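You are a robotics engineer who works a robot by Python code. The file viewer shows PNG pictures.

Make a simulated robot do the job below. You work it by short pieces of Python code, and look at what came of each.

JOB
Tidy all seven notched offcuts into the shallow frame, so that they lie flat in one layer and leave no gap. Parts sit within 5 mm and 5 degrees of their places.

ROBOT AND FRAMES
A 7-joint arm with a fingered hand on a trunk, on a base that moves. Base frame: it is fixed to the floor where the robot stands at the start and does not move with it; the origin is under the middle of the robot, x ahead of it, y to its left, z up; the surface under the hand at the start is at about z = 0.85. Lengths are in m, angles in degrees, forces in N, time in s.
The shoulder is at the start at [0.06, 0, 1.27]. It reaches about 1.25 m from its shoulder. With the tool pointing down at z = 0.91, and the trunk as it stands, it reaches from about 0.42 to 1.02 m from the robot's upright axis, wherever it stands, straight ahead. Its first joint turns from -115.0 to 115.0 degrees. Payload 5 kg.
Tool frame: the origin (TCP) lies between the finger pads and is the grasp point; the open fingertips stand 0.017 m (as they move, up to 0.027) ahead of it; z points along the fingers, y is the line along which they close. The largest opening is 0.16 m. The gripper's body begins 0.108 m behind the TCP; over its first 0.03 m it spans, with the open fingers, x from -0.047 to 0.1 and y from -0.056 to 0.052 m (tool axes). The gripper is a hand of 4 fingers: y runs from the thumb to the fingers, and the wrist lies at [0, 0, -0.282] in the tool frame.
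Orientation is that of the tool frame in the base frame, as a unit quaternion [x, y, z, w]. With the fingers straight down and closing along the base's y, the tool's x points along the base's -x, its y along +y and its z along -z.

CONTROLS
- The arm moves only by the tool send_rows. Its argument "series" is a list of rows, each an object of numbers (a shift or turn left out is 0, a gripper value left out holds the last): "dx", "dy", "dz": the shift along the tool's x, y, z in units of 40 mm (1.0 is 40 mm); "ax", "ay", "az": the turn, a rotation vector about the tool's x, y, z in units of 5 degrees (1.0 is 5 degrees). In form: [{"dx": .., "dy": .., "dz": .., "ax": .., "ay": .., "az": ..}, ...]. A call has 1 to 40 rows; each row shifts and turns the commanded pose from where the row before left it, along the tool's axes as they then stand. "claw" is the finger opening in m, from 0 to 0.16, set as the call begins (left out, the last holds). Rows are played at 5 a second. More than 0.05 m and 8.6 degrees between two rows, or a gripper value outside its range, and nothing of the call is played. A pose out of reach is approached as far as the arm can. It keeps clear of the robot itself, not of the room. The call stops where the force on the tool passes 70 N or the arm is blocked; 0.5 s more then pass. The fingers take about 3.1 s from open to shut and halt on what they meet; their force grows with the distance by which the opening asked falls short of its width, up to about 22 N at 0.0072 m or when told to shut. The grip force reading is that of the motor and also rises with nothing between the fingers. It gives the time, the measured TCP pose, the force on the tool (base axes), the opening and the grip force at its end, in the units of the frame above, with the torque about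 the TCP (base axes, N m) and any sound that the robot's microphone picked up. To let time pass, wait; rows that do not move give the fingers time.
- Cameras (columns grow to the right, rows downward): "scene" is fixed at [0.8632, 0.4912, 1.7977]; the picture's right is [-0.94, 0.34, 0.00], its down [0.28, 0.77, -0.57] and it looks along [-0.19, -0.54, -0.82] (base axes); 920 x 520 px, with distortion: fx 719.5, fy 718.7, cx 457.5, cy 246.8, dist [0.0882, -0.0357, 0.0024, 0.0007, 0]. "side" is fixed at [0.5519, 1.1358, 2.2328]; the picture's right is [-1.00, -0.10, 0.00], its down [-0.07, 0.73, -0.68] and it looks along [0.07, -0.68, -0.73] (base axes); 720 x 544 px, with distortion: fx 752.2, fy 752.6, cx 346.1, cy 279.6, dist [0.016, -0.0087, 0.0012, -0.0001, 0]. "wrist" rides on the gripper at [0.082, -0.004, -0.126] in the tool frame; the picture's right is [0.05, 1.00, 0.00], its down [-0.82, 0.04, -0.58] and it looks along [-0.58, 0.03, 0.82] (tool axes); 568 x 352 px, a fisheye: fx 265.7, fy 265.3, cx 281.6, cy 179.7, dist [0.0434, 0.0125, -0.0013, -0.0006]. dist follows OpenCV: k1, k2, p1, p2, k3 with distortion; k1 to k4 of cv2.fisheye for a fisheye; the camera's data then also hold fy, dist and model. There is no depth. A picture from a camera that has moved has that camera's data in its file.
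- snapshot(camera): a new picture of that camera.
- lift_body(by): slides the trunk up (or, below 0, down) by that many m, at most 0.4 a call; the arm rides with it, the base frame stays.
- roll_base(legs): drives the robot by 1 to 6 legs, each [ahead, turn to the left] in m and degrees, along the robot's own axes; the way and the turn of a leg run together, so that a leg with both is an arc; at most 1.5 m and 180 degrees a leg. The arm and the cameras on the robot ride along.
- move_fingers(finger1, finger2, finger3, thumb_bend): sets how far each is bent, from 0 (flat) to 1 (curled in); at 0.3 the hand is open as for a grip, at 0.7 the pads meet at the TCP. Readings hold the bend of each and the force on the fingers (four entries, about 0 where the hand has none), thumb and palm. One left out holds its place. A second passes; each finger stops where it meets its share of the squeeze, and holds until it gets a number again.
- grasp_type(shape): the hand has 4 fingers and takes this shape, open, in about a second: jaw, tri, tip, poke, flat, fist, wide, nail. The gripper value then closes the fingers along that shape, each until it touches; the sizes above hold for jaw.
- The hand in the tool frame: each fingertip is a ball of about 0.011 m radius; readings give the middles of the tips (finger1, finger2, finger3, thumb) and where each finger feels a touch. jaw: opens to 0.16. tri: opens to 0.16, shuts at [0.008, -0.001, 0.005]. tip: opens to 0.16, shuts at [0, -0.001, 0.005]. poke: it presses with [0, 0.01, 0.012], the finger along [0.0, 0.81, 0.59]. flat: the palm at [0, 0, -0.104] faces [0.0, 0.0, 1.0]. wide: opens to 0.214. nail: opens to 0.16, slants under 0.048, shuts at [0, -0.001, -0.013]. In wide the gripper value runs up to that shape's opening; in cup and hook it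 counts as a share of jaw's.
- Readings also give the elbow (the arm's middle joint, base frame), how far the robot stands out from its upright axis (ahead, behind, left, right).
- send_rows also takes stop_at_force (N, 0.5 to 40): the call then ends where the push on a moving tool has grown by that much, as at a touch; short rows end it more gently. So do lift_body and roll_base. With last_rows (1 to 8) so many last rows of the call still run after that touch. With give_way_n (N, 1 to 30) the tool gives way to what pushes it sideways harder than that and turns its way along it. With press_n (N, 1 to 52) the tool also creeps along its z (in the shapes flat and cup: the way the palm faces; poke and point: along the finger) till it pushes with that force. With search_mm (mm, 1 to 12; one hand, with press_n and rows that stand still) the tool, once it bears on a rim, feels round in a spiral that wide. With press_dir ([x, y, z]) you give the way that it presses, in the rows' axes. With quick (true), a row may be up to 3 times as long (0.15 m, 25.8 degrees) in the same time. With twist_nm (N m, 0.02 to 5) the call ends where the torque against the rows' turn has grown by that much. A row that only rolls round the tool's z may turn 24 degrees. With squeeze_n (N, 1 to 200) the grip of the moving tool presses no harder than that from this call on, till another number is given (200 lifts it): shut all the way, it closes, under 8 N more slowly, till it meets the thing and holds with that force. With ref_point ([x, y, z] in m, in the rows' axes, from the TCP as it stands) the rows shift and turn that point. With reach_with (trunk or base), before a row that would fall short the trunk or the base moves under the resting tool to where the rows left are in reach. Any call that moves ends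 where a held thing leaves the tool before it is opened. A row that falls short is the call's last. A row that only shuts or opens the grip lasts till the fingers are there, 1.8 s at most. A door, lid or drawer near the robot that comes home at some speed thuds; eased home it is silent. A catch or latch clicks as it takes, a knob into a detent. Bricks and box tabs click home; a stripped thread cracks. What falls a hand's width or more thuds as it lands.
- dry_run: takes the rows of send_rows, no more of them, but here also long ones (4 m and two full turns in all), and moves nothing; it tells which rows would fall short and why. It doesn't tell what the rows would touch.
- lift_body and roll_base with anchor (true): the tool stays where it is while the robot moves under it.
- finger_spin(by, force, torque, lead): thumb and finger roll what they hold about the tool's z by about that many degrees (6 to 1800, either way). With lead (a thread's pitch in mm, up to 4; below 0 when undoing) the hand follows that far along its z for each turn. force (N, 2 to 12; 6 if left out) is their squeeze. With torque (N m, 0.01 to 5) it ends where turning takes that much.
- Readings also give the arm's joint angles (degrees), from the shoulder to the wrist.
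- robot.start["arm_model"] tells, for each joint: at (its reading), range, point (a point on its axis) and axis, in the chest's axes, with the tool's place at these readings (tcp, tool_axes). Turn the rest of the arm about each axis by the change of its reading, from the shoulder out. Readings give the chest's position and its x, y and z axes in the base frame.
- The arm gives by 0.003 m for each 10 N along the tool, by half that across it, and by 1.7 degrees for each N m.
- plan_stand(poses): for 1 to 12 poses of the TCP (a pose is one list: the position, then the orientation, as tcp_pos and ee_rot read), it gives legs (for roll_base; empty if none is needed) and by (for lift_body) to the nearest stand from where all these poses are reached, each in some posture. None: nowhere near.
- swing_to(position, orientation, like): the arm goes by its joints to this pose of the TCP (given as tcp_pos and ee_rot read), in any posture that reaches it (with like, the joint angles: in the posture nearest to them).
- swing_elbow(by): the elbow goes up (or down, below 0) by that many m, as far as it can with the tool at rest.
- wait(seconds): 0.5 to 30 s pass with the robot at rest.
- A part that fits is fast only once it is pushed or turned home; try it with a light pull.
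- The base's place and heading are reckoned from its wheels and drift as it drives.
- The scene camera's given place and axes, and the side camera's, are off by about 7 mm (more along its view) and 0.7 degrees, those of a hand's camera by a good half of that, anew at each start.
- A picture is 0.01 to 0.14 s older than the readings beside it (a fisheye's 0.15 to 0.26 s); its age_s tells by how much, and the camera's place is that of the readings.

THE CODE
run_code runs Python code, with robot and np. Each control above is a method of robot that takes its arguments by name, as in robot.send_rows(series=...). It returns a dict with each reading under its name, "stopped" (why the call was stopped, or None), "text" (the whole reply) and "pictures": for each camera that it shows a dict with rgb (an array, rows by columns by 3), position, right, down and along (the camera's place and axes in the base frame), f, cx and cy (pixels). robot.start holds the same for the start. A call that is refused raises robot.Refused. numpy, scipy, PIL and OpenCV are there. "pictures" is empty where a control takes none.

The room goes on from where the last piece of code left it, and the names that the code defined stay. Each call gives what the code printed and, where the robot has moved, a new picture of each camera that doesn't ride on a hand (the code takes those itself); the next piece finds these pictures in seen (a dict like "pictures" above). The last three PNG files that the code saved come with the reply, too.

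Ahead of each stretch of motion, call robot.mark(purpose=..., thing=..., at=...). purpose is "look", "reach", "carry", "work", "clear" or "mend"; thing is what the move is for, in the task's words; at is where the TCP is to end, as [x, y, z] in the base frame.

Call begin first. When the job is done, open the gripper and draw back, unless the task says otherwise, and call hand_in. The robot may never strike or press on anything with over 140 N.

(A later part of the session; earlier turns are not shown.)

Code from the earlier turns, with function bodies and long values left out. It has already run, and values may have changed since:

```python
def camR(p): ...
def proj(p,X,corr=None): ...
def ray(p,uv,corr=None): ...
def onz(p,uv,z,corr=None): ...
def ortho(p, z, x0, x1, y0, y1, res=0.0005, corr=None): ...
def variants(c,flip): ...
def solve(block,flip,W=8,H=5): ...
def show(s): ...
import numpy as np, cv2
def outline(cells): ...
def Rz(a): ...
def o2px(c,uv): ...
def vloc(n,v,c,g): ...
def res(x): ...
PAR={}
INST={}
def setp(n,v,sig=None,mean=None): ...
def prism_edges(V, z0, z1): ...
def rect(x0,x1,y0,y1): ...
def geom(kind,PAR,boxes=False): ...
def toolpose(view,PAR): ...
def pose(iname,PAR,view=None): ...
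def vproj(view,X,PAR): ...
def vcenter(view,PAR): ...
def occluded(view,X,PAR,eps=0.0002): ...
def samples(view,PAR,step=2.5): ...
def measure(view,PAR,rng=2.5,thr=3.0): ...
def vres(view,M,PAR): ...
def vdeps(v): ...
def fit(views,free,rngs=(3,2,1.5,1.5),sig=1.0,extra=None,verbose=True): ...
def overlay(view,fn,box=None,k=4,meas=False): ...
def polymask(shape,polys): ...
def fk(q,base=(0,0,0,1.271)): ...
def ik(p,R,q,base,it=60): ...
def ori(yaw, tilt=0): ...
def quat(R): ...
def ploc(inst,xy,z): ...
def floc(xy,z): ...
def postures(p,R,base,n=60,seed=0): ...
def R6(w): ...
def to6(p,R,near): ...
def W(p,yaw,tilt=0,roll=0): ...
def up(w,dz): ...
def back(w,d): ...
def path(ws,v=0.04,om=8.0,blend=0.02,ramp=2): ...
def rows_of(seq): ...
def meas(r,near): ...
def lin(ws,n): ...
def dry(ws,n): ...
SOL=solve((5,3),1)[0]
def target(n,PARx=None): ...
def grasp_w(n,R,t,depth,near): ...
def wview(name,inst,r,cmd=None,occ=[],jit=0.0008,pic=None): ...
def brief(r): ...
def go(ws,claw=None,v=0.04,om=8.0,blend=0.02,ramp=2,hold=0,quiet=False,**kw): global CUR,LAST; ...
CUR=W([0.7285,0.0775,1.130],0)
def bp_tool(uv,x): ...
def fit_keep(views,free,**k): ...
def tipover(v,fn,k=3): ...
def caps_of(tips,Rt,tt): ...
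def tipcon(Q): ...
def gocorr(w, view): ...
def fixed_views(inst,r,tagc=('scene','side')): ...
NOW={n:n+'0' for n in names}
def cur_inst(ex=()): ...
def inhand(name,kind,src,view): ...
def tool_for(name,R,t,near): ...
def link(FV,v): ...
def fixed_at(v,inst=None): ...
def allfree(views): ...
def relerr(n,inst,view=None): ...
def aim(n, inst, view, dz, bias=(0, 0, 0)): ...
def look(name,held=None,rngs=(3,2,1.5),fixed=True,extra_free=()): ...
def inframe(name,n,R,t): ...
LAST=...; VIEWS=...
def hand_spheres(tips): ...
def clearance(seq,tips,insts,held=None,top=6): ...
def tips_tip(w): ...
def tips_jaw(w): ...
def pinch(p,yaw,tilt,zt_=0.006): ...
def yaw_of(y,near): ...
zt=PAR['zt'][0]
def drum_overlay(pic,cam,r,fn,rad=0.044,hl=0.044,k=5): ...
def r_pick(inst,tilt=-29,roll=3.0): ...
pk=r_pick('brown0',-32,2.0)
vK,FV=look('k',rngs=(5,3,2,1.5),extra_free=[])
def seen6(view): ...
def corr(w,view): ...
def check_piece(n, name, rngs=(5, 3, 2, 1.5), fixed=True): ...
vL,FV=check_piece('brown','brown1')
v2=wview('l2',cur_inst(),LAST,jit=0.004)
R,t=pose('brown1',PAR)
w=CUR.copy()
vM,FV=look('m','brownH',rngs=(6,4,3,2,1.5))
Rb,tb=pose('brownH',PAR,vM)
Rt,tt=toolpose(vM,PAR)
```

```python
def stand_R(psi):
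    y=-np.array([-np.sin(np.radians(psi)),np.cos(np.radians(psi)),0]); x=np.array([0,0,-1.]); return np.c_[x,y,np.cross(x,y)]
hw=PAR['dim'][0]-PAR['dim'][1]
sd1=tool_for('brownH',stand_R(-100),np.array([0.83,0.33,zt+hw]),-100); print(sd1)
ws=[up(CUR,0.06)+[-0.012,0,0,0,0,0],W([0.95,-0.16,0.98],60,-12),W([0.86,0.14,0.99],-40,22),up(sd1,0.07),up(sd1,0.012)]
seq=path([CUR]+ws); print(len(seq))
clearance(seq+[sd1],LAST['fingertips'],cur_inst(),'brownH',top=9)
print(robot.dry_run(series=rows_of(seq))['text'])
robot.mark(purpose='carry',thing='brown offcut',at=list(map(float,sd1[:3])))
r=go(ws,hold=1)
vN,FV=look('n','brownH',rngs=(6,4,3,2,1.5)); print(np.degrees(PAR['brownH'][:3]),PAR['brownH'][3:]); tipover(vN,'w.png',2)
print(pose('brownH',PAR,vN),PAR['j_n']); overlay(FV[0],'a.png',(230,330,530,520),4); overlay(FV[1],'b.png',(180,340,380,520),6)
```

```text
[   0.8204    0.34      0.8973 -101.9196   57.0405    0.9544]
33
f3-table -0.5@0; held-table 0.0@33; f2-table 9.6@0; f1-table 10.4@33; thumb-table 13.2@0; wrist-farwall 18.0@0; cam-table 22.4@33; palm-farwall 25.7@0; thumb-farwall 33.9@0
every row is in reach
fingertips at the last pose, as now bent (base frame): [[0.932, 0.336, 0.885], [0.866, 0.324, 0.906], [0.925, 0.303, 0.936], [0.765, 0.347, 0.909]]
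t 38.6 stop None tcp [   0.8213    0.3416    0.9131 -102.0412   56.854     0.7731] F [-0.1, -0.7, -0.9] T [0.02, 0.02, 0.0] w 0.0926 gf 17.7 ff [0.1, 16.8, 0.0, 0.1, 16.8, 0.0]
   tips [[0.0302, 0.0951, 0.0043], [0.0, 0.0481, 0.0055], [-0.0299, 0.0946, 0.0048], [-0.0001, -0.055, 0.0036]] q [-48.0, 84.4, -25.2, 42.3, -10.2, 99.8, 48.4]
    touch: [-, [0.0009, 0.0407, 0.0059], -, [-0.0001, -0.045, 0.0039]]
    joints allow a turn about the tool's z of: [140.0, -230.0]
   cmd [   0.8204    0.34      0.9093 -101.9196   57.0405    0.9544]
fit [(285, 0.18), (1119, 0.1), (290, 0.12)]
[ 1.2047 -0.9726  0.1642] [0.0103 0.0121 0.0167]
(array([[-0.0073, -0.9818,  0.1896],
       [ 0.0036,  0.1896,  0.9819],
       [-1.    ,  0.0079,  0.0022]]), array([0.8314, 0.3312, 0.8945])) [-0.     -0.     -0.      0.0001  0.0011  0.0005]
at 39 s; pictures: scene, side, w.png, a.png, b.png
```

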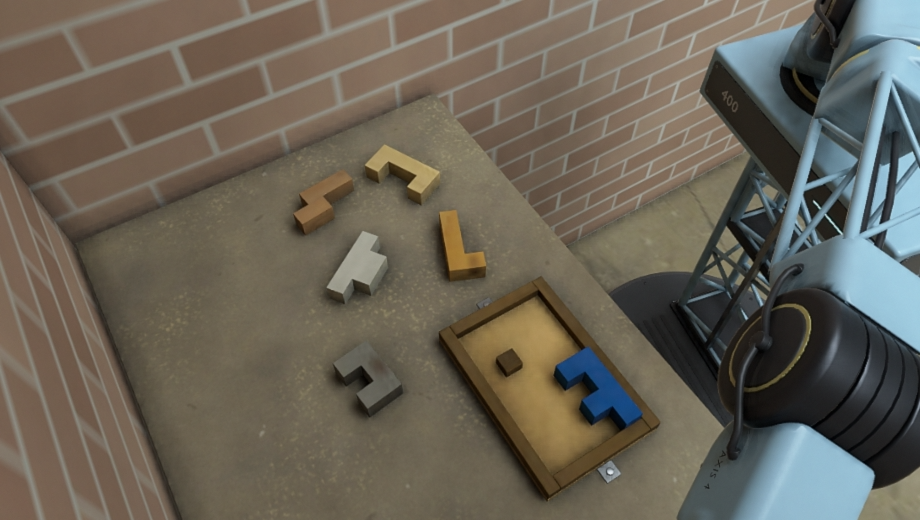

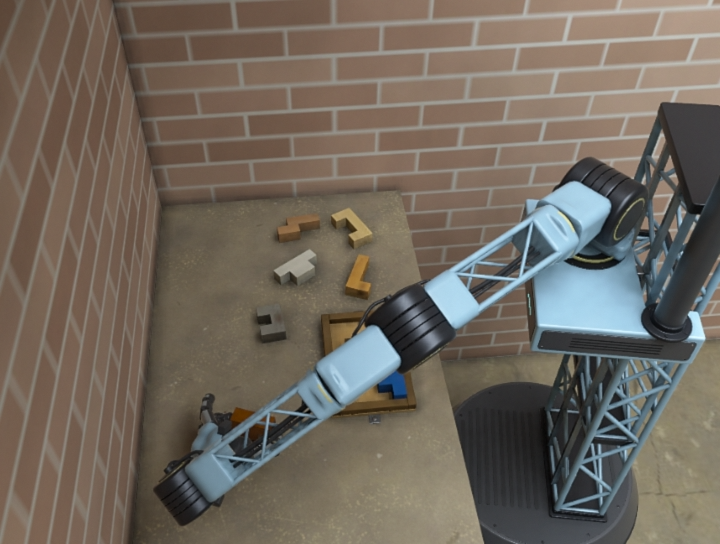

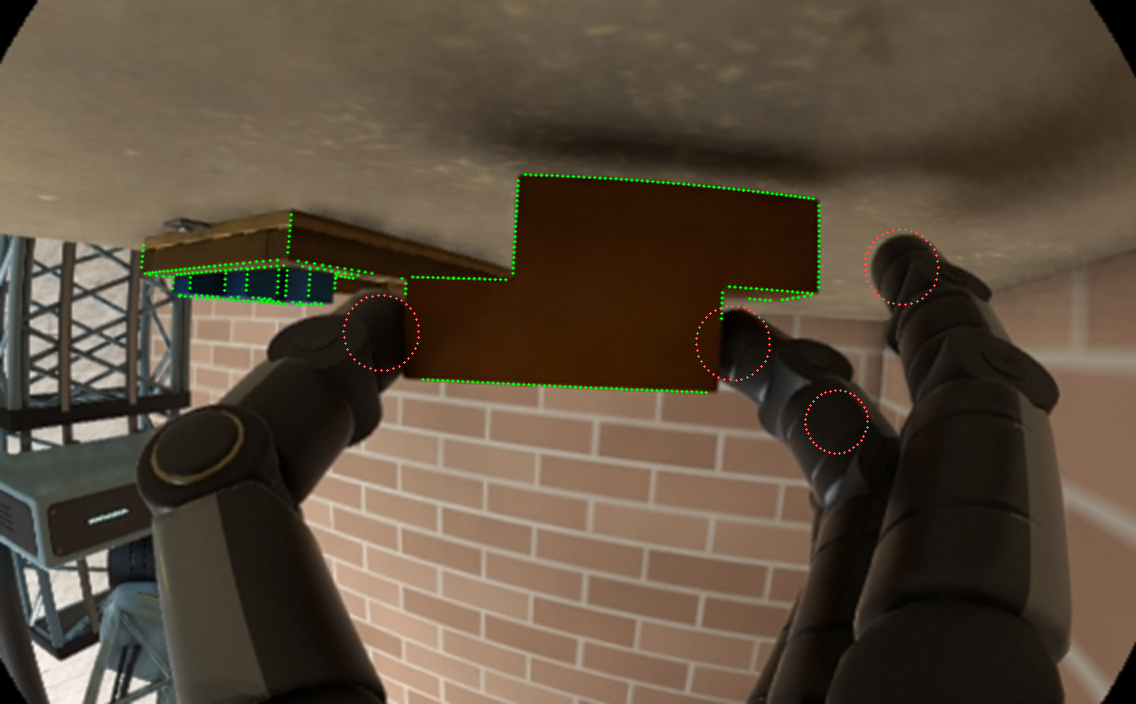

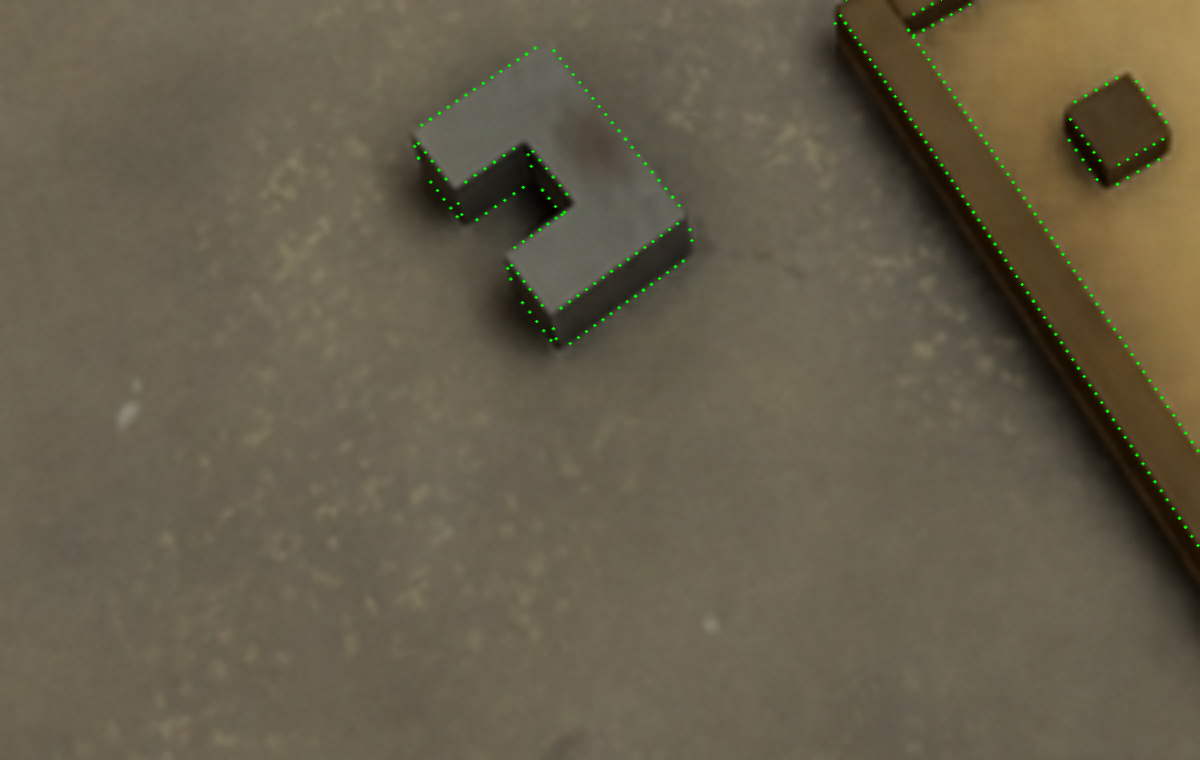

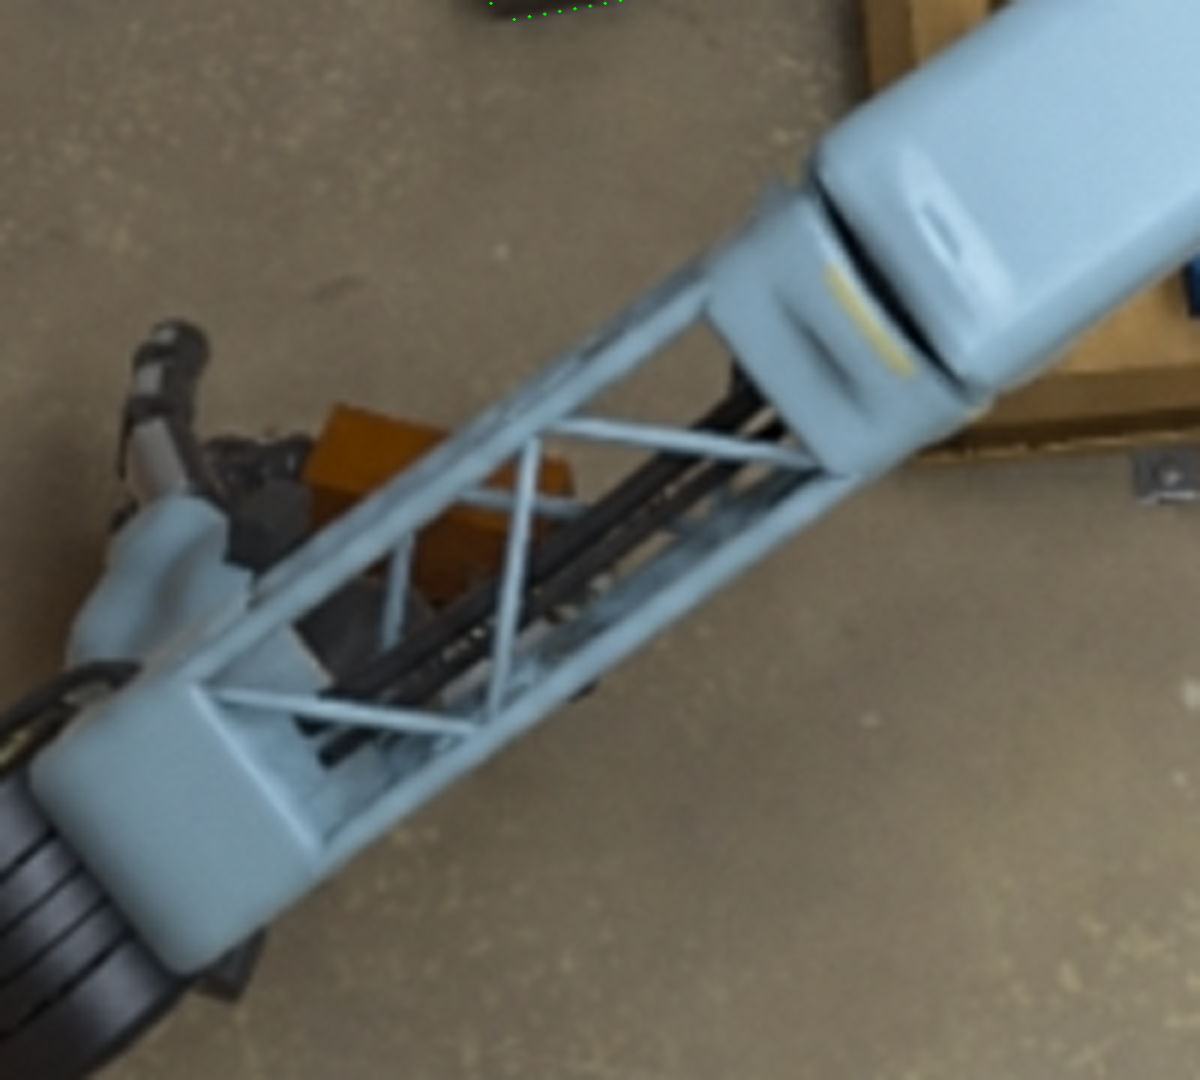

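```python
VIEWS.append(vN)
Rb,tb=pose('brownH',PAR,vN); psi=yaw_of(-Rb[:,1],-100); print(psi)
w=corr(tool_for('brownH',stand_R(psi),np.r_[tb[:2],zt+hw-0.002],-100),vN); print(w-CUR)
clearance([w],LAST['fingertips'],cur_inst(),'brownH')
r=go([w],v=0.004,ramp=0,stop_at_force=2.5)
vO,FV=look('o','brownH'); print(pose('brownH',PAR,vO))
```

```text
-100.92951864650378
[-0.0001  0.0001 -0.0172 -0.0006  0.1171 -0.4526]
held-table -5.3@0; f1-table 2.0@0; cam-table 16.8@0; f2-table 27.1@0; thumb-table 27.6@0; f3-table 52.2@0
t 40.3 stop stopped in row 5: the force on the tool changed by as much as was asked; the commanded pose now lies on the row's line, as far along as the tool got tcp [   0.82      0.3389    0.896  -101.8471   56.9065    0.2277] F [0.4, 0.2, -0.1] T [-0.01, -0.03, 0.04] w 0.0926 gf 18.2 ff [0.1, 17.9, 0.0, 0.1, 18.1, 0.1]
   tips [[0.0302, 0.0951, 0.0043], [0.0, 0.0481, 0.0055], [-0.0299, 0.0946, 0.0048], [-0.0001, -0.055, 0.0036]] q [-48.0, 85.4, -25.1, 42.1, -10.1, 99.0, 49.3]
    touch: [-, [-0.0004, 0.041, 0.0056], -, [0.0, -0.0447, 0.004]]
    joints allow a turn about the tool's z of: [140.0, -240.0]
    stopped in row 5: the force on the tool changed by as much as was asked; the commanded pose now lies on the row's line, as far along as the tool got
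   cmd [   0.82      0.3389    0.896  -101.8471   56.9065    0.2277]
fit [(248, 0.14), (1119, 0.1), (291, 0.13)]
(array([[ 0.0015, -0.9826,  0.1859],
       [-0.0016,  0.1859,  0.9826],
       [-1.    , -0.0018, -0.0013]]), array([0.8296, 0.3286, 0.8796]))
at 40 s; pictures: scene, side
```

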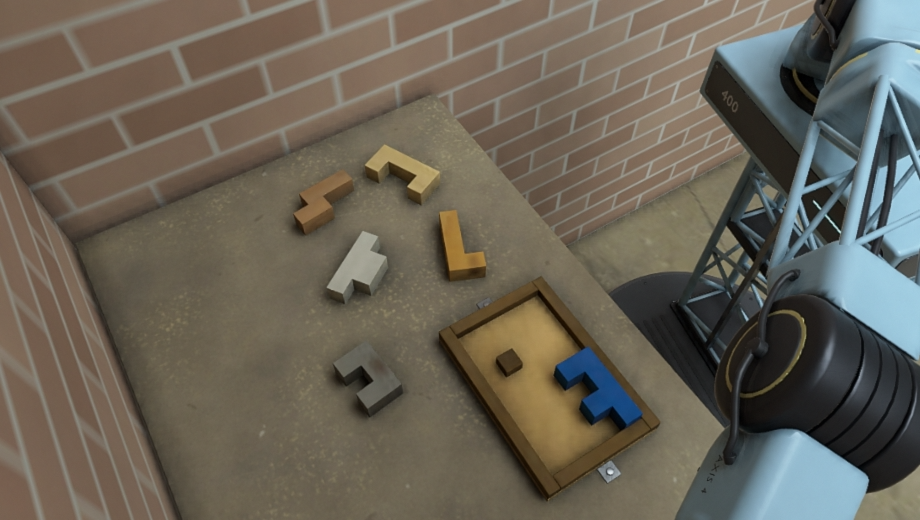

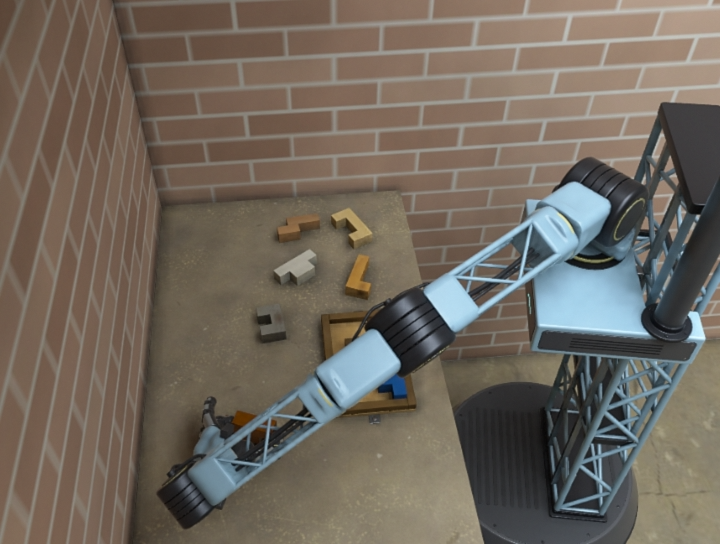

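```python
def standing(name,kind,R,t,R0):
    M=R@R0.T; INST[name]=dict(kind=kind,on='table',R0=R0); setp(name,[t[0],t[1],np.arctan2(M[1,0],M[0,0])],[0.003,0.003,0.05]); NOW[kind]=name
standing('brownS','brown',*pose('brownH',PAR,vO),stand_R(0))
def r_pick2(inst,tilt=-76):
    R,t=pose(inst,PAR); return pinch(t+R@[-0.0165,0.01455,-0.008],yaw_of(-R[:,1],-100),tilt)
print(seen6(vO)-CUR)
pk2=r_pick2('brownS'); print(pk2)
mid=(CUR+pk2)/2; mid[2]+=0.014
ws=[mid,up(pk2,0.007)]
seq=path([CUR]+ws); clearance(seq+[pk2],tips_tip(0.114),cur_inst(),top=8)
print(robot.dry_run(series=rows_of(seq+[pk2]))['text'])
robot.mark(purpose='reach',thing='brown offcut, new grip to turn it over',at=list(map(float,pk2[:3])))
r=go([],claw=0.114,hold=1)
vP,FV=check_piece('brown','brownS1',fixed=False)
if np.abs(PAR['brownS1']-PAR['brownS'])[:2].max()<0.003:
    r=go(ws,hold=1)
    vQ,FV=check_piece('brown','brownS2',rngs=(8,5,3,2,1.5)); print(r_pick2('brownS2')-seen6(vQ)); tipover(vQ,'w.png',2)
else: tipover(vP,'w.png',2)
```

```text
[-0.0004  0.0004  0.0012 -0.0236  0.1947  0.0435]
[   0.8127    0.3178    0.8974 -100.7146  -76.        0.    ]
f2-brownS 3.3@0; thumb-brownS 4.9@2; lug-table 6.3@20; f3-table 9.3@20; f1-table 14.8@0; cam-table 21.4@0; palm-table 24.9@20; thumb-table 29.9@0
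every row is in reach
fingertips at the last pose, as now bent (base frame): [[0.907, 0.311, 0.926], [0.86, 0.315, 0.896], [0.904, 0.297, 0.868], [0.759, 0.332, 0.897]]
t 42.2 stop None tcp [   0.8201    0.3388    0.8961 -101.8471   56.9065    0.2277] F [0.1, -0.7, 0.3] T [0.01, -0.03, -0.01] w 0.116 gf 0.0 ff [0.0, 0.0, 0.0, 0.0, 0.0, 0.0]
   tips [[0.0302, 0.1226, -0.013], [0.0, 0.067, 0.0061], [-0.0297, 0.1246, -0.0145], [-0.0005, -0.0733, 0.0043]] q [-48.0, 85.4, -25.1, 42.1, -10.1, 99.0, 49.3]
    mean force: [-0.22, -0.08, 0.04]
    joints allow a turn about the tool's z of: [140.0, -240.0]
   cmd [   0.82      0.3389    0.896  -101.8471   56.9065    0.2277]
fit [(262, 0.14)]
brown moved [ 0.0003 -0.0004 -0.004 ]
t 46.9 stop None tcp [   0.8112    0.3186    0.9065 -100.8082  -76.0986    0.0116] F [0.2, 0.3, 0.0] T [0.0, 0.02, 0.01] w 0.1148 gf 0.0 ff [0.0, 0.0, 0.0, 0.0, 0.1, 0.1]
   tips [[0.0305, 0.1223, -0.0121], [0.0, 0.067, 0.0061], [-0.0299, 0.1255, -0.0149], [-0.0008, -0.0696, 0.005]] q [40.0, 92.2, 56.1, 103.9, 46.3, 20.9, -62.4]
    joints allow a turn about the tool's z of: [250.0, -120.0]
   cmd [   0.8127    0.3178    0.9044 -100.7146  -76.        0.    ]
fit [(255, 0.22), (768, 0.1), (410, 0.11)]
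brown moved [ 0.0004  0.0006 -0.001 ]
[ 0.0009 -0.0024 -0.0092 -0.2443  0.0433  0.0058]
at 47 s; pictures: scene, side, w.png
```

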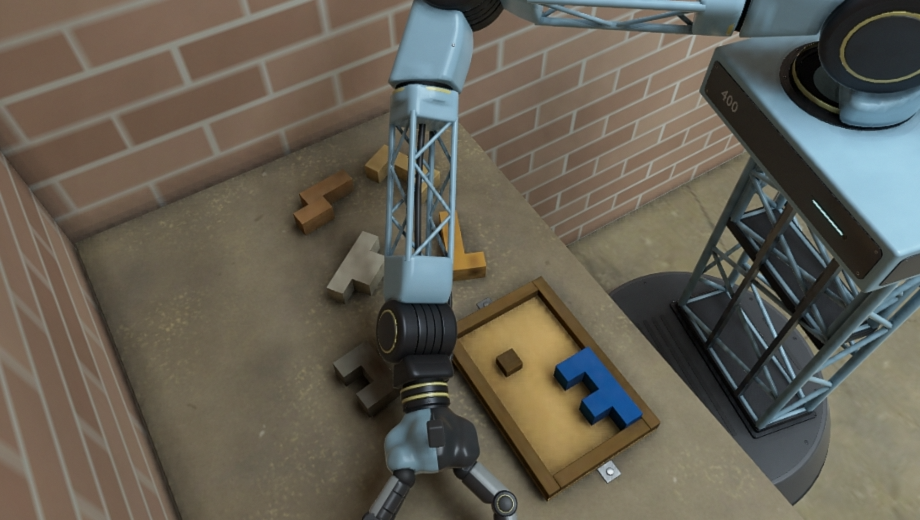

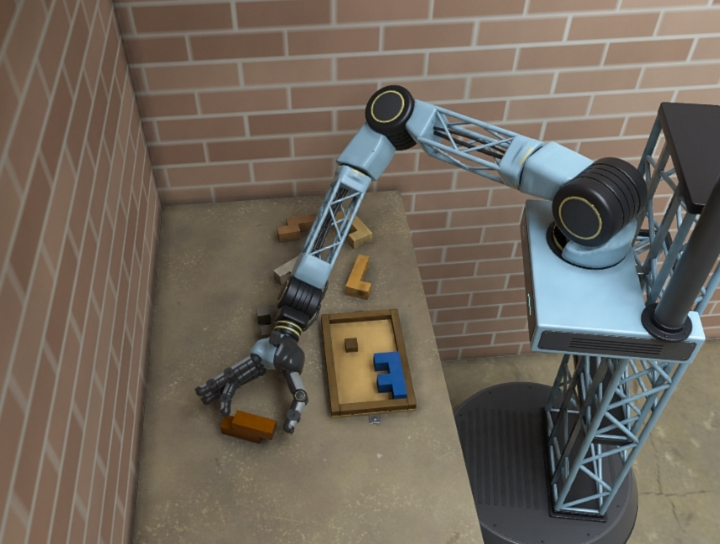

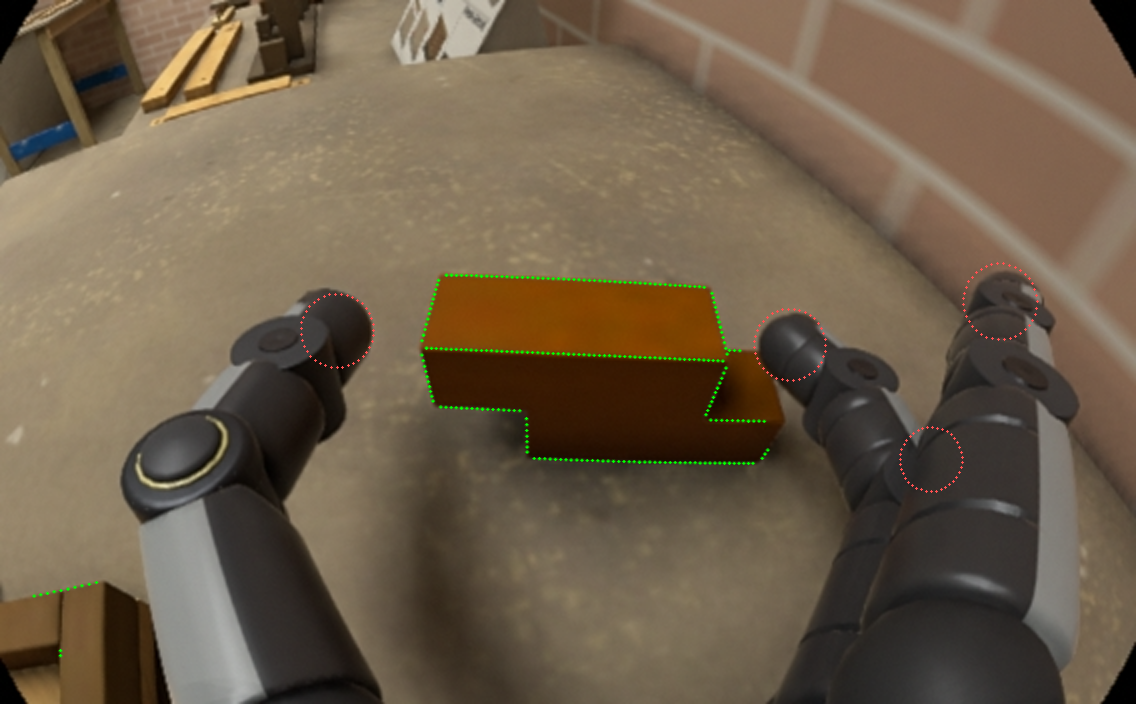

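```python
VIEWS+=[vQ]
w=corr(up(r_pick2('brownS2'),0.0007),vQ)
r=go([w],v=0.005,ramp=0,claw=0.10,hold=1,quiet=True)
vR,FV=check_piece('brown','brownS3'); e=r_pick2('brownS3')-seen6(vR); print(e)
if np.abs(e[:3]).max()<0.0025:
    r=robot.move_fingers(finger1=0.05,finger2=0.6,finger3=0.05,thumb_bend=0.6); LAST=r; brief(r); print(r['bend'])
    inhand('brownH2','brown','brownS3',vR); del NOW['brown']
    vS,FV=look('s','brownH2',rngs=(5,3,2,1.5)); print(np.degrees(PAR['brownH2'][:3]),PAR['brownH2'][3:]); tipover(vS,'w.png',2)
    Rb,tb=pose('brownH2',PAR,vS); Rt,tt=toolpose(vS,PAR)
    for tp in LAST['fingertips']: print((Rb.T@(Rt@tp+tt-tb))*1000)
```

```text
fit [(274, 0.21), (777, 0.1), (412, 0.11)]
brown moved [ 0.0011 -0.0002 -0.0015]
[-0.     -0.0006  0.0007 -0.2118  0.0728 -0.0991]
t 49.0 stop None tcp [   0.8133    0.3168    0.896  -100.8082  -76.0986    0.0116] F [-0.3, 0.0, -0.5] T [0.01, -0.03, -0.02] w 0.1553 gf 12.1 ff [0.0, 11.5, 0.0, 0.0, 11.8, 0.1]
   tips [[0.0304, 0.1211, -0.0122], [0.0008, 0.0588, 0.006], [-0.0307, 0.1238, -0.0135], [-0.0007, -0.0459, 0.0041]] q [39.8, 93.0, 55.6, 103.1, 45.8, 21.4, -62.6]
    mean force: [-0.19, -0.24, 0.09]
    touch: [-, [-0.0002, 0.0501, 0.0055], -, [0.0003, -0.0364, 0.0046]]
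[0.05, 0.46, 0.02, 0.54]
fit [(211, 0.15), (775, 0.1), (405, 0.11)]
[-0.1945  0.5753  0.0204] [-0.0132  0.0202  0.0167]
[ -49.2653 -101.1019  -16.3162]
[-16.1891 -38.6577  -6.5499]
[   9.5683 -103.7885  -32.8566]
[-15.4449  66.0259  -9.5056]
at 49 s; pictures: scene, side, w.png
```

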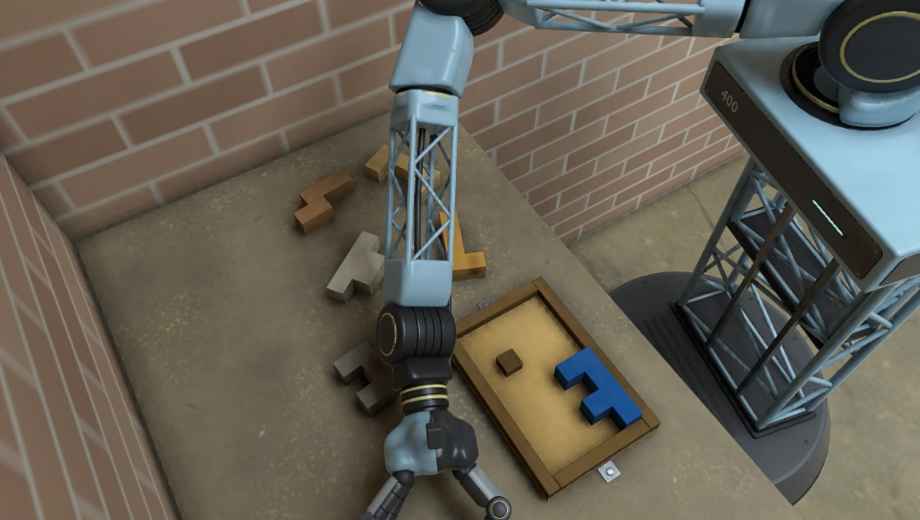

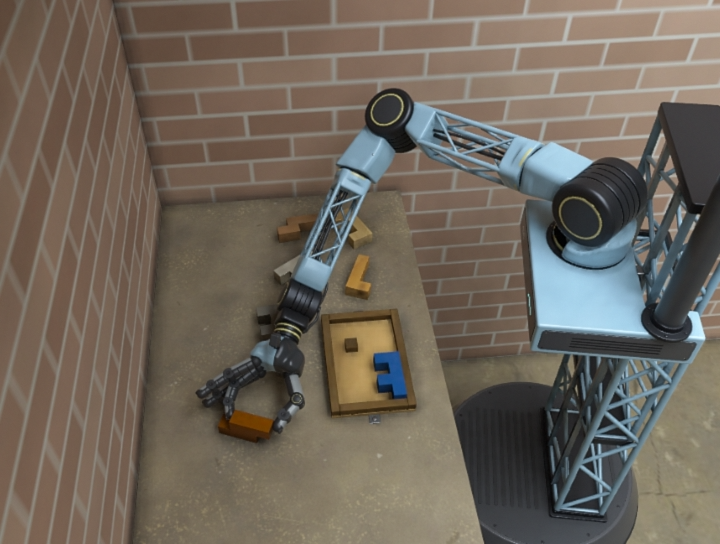

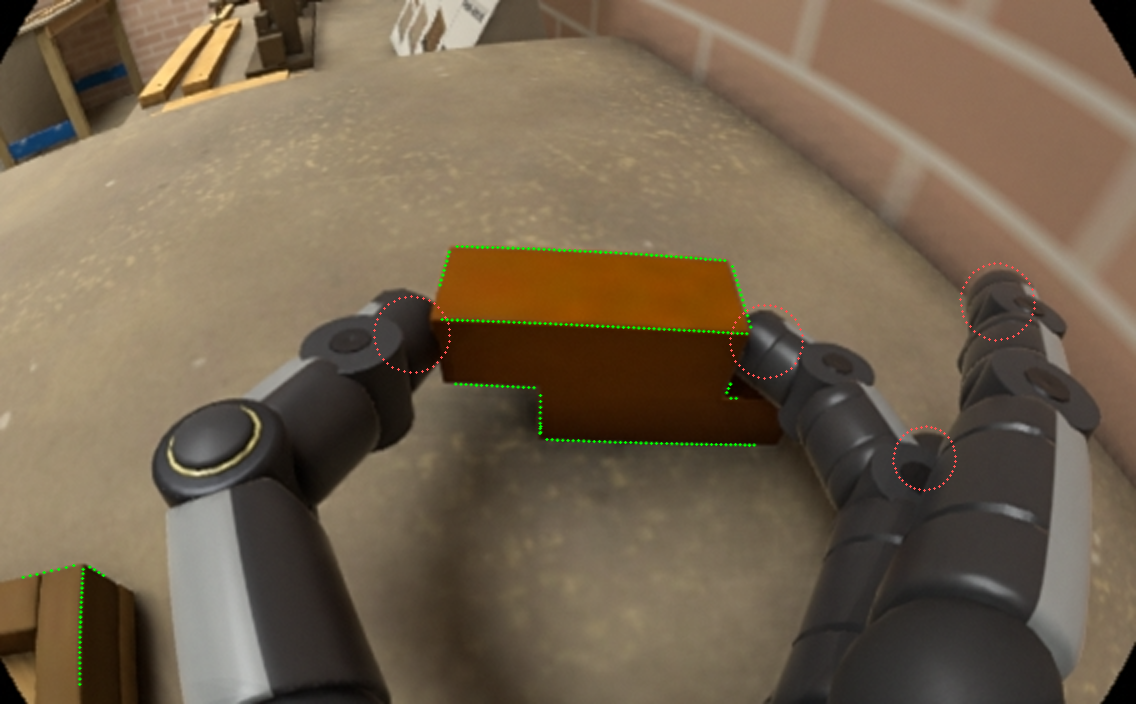

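```python
b=tool_for('brownH2',*target('brown'),-168)
if abs(b[3]+168)>30:
    (f,k),cells=SOL['brown']; SOL['brown']=((f,(k+2)%4),cells); b=tool_for('brownH2',*target('brown'),-168)
print(b)
# refit the placed blue piece and the frame with everything so far
sd=fit(VIEWS,allfree(VIEWS),rngs=(1.5,),extra=tipcon,verbose=False)
for f in ['dim','zt','fdim','frame','c_wrist']: print(f,PAR[f])
relerr('blue','blueF'); zt=PAR['zt'][0]
fit([vS],['j_s','brownH2'],rngs=(2,1.5))
b=tool_for('brownH2',*target('brown'),-168)
ws=[up(CUR,0.06)+[0,0,0,0,6,0],up(b,0.085)+[0.01,0.01,0,4,-6,0],up(b,0.026)]
seq=path([CUR]+ws); clearance(seq,LAST['fingertips'],cur_inst(),'brownH2',top=8); clearance([b],LAST['fingertips'],cur_inst(),'brownH2',top=8)
print(robot.dry_run(series=rows_of(seq+[b]))['text'])
robot.mark(purpose='carry',thing='brown offcut',at=list(map(float,b[:3])))
r=go(ws,hold=1)
vT,FV=look('t','brownH2',rngs=(6,4,3,2,1.5)); print(np.degrees(PAR['brownH2'][:3]),PAR['brownH2'][3:]); d,a=relerr('brown','brownH2',vT)
overlay(vT,'w.png',k=2); overlay(FV[0],'a.png',(430,270,690,510),5)
```

```text
[   0.6515    0.1833    0.8894 -168.3068   14.5029    0.4053]
dim [0.0291 0.0007 0.0311]
zt [0.8506]
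fdim [0.0006 0.0005 0.0177 0.0099 0.0163 0.0279 0.016 ]
frame [ 0.6019  0.1225 -1.3637]
c_wrist [ 0.0025  0.0045 -0.0019 -0.0014 -0.0024  0.0034]
blue offset mm (frame x,y,z) [-0.94 -0.04  0.  ] turn deg [ 0.    0.   -0.09]
fit [(241, 0.16)]
held-table -0.5@0; lug-table 5.3@0; f3-table 8.2@0; held-frame 9.8@18; palm-table 23.9@0; f2-frame 24.5@18; thumb-frame 26.3@18; neck-dark0 30.6@0
held-frame -0.0@0; f2-frame 4.3@0; thumb-frame 4.7@0; f1-frame 5.4@0; held-table 9.9@0; f2-table 22.0@0; thumb-table 24.0@0; f3-frame 26.4@0
every row is in reach
fingertips at the last pose, as now bent (base frame): [[0.706, 0.071, 0.893], [0.661, 0.126, 0.884], [0.65, 0.056, 0.91], [0.64, 0.228, 0.888]]
t 53.1 stop None tcp [   0.6509    0.1815    0.9171 -168.3992   14.4823    0.6664] F [-0.7, 0.3, 0.4] T [0.01, -0.01, 0.01] w 0.1534 gf 11.8 ff [0.1, 11.8, 0.0, 0.1, 11.8, 0.0]
   tips [[0.0304, 0.1211, -0.0122], [-0.0003, 0.0591, 0.0054], [-0.0301, 0.1217, -0.0112], [-0.0004, -0.0434, 0.0037]] q [31.2, 76.5, 69.9, 115.5, 108.7, -71.5, -26.0]
    touch: [-, [-0.0003, 0.0514, 0.0055], -, [-0.0006, -0.0334, 0.0043]]
    joints allow a turn about the tool's z of: [240.0, -150.0]
   cmd [   0.6516    0.1829    0.9159 -168.5464   14.4494    0.6859]
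fit [(720, 0.25), (603, 0.1), (267, 0.1)]
[ 0.6252  1.0675 -0.0269] [-0.0127  0.0227  0.0172]
brown offset mm (frame x,y,z) [ 3.19 -1.05 26.32] turn deg [ 0.41  1.06 -0.3 ]
at 53 s; pictures: scene, side, w.png, a.png
```

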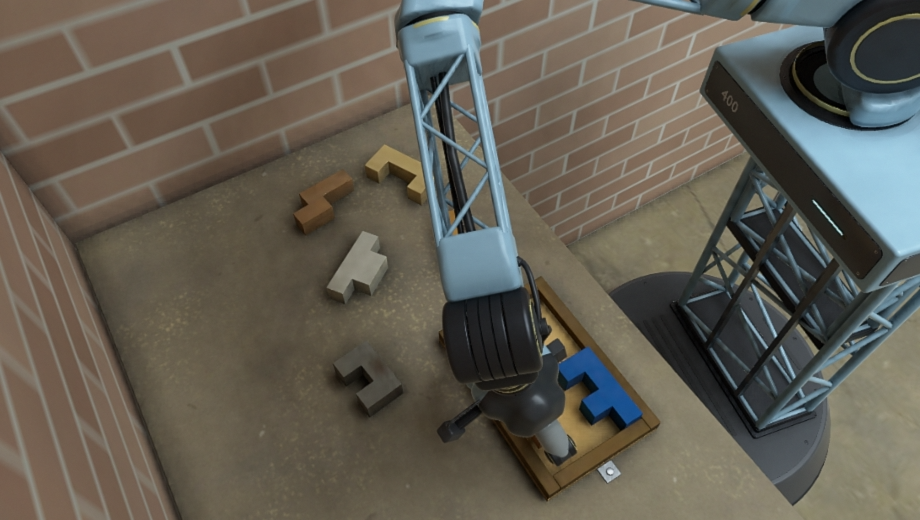

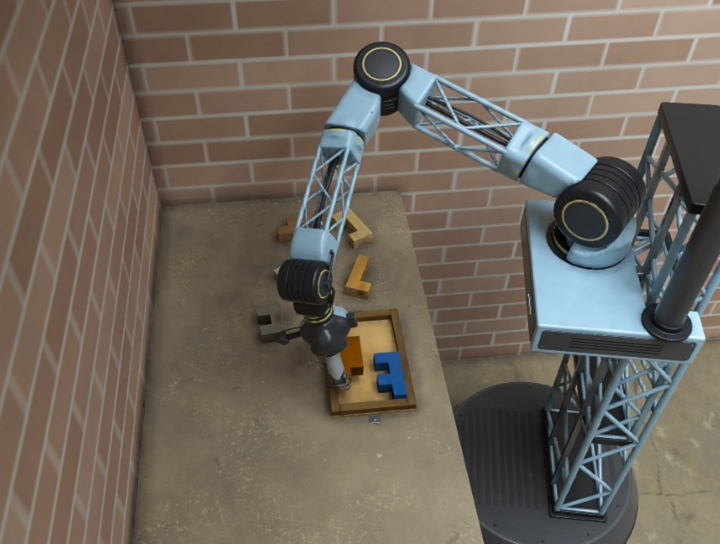

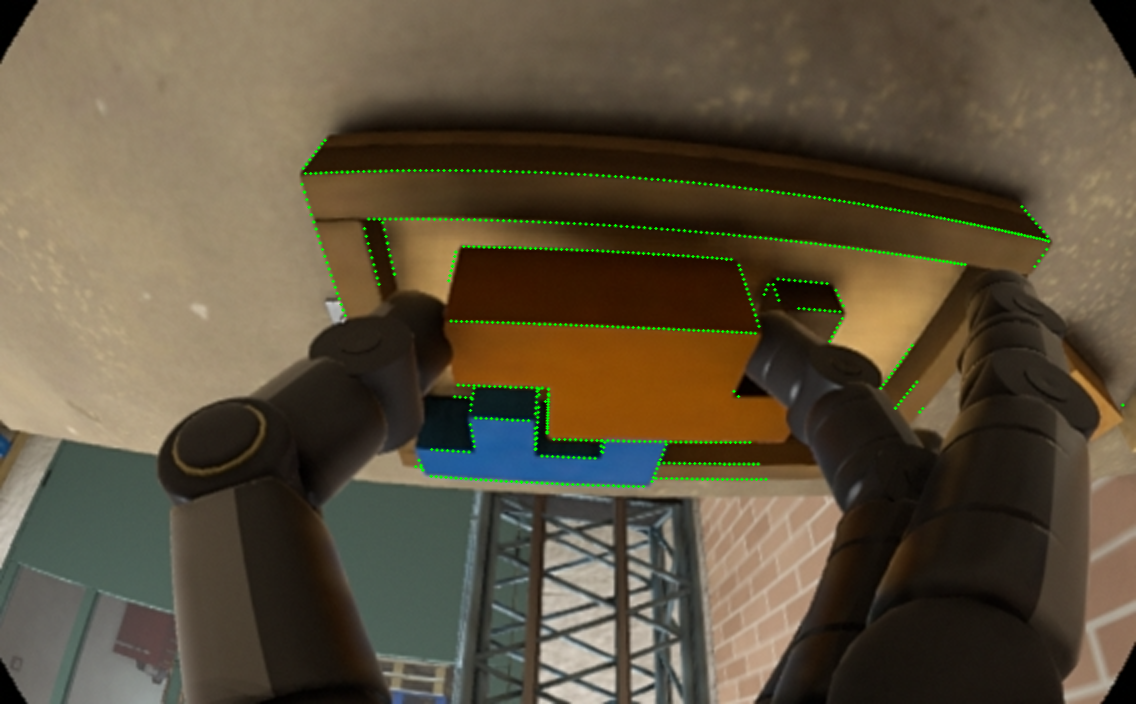

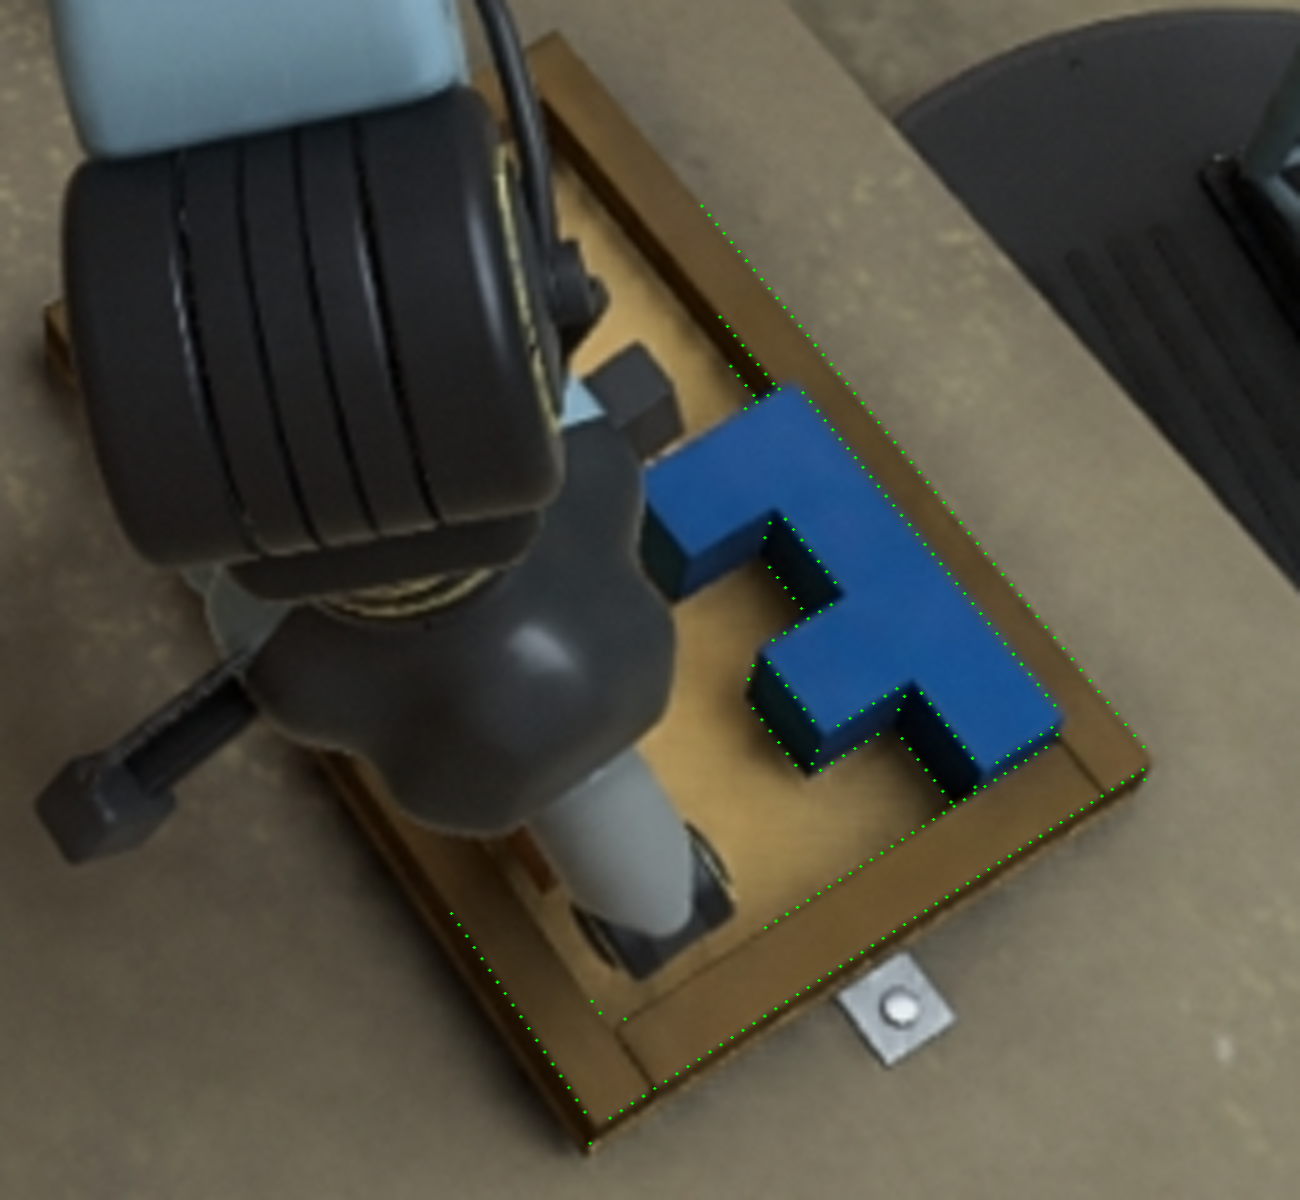

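```python
VIEWS+=[vT]
sd=fit(VIEWS,allfree(VIEWS),rngs=(1.5,),extra=tipcon,verbose=False)
for f in ['dim','zt','fdim','frame','c_wrist']: print(f,PAR[f])
relerr('blue','blueF'); relerr('brown','brownH2',vT)
def newhold(old,name):
    INST[name]=dict(INST[old]); setp(name,PAR[old],[0.1]*3+[0.01]*3); return name
w=aim('brown','brownH2',vT,0.0195,(-0.1,0.1,0)); print(w-CUR)
r=go([w],v=0.004,ramp=0,hold=1,quiet=True)
H=newhold('brownH2','brownH3')
vU,FV=look('u',H); d,a=relerr('brown',H,vU); print(PAR[H],LAST['fingertips'])
overlay(vU,'w.png',k=3)
```

```text
dim [0.0291 0.0007 0.031 ]
zt [0.8507]
fdim [0.0007 0.0006 0.0176 0.0097 0.0164 0.0278 0.0166]
frame [ 0.6019  0.1224 -1.3633]
c_wrist [ 0.0024  0.0049 -0.0013 -0.0013 -0.0024  0.0034]
blue offset mm (frame x,y,z) [-1.   -0.05  0.  ] turn deg [ 0.   0.  -0.1]
brown offset mm (frame x,y,z) [ 3.15 -1.   26.48] turn deg [ 0.45  1.08 -0.29]
[ 0.0003  0.0037 -0.0075  0.2914  0.4446 -1.0825]
fit [(702, 0.22), (596, 0.09), (274, 0.12)]
brown offset mm (frame x,y,z) [-1.66 -0.95 19.9 ] turn deg [-0.09  0.9  -0.94]
[ 0.0239  0.0183  0.0071 -0.0131  0.0231  0.0177] [[0.0304, 0.1211, -0.0122], [-0.0003, 0.0591, 0.0054], [-0.0301, 0.1217, -0.0112], [-0.0004, -0.0434, 0.0037]]
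at 54 s; pictures: scene, side, w.png
```

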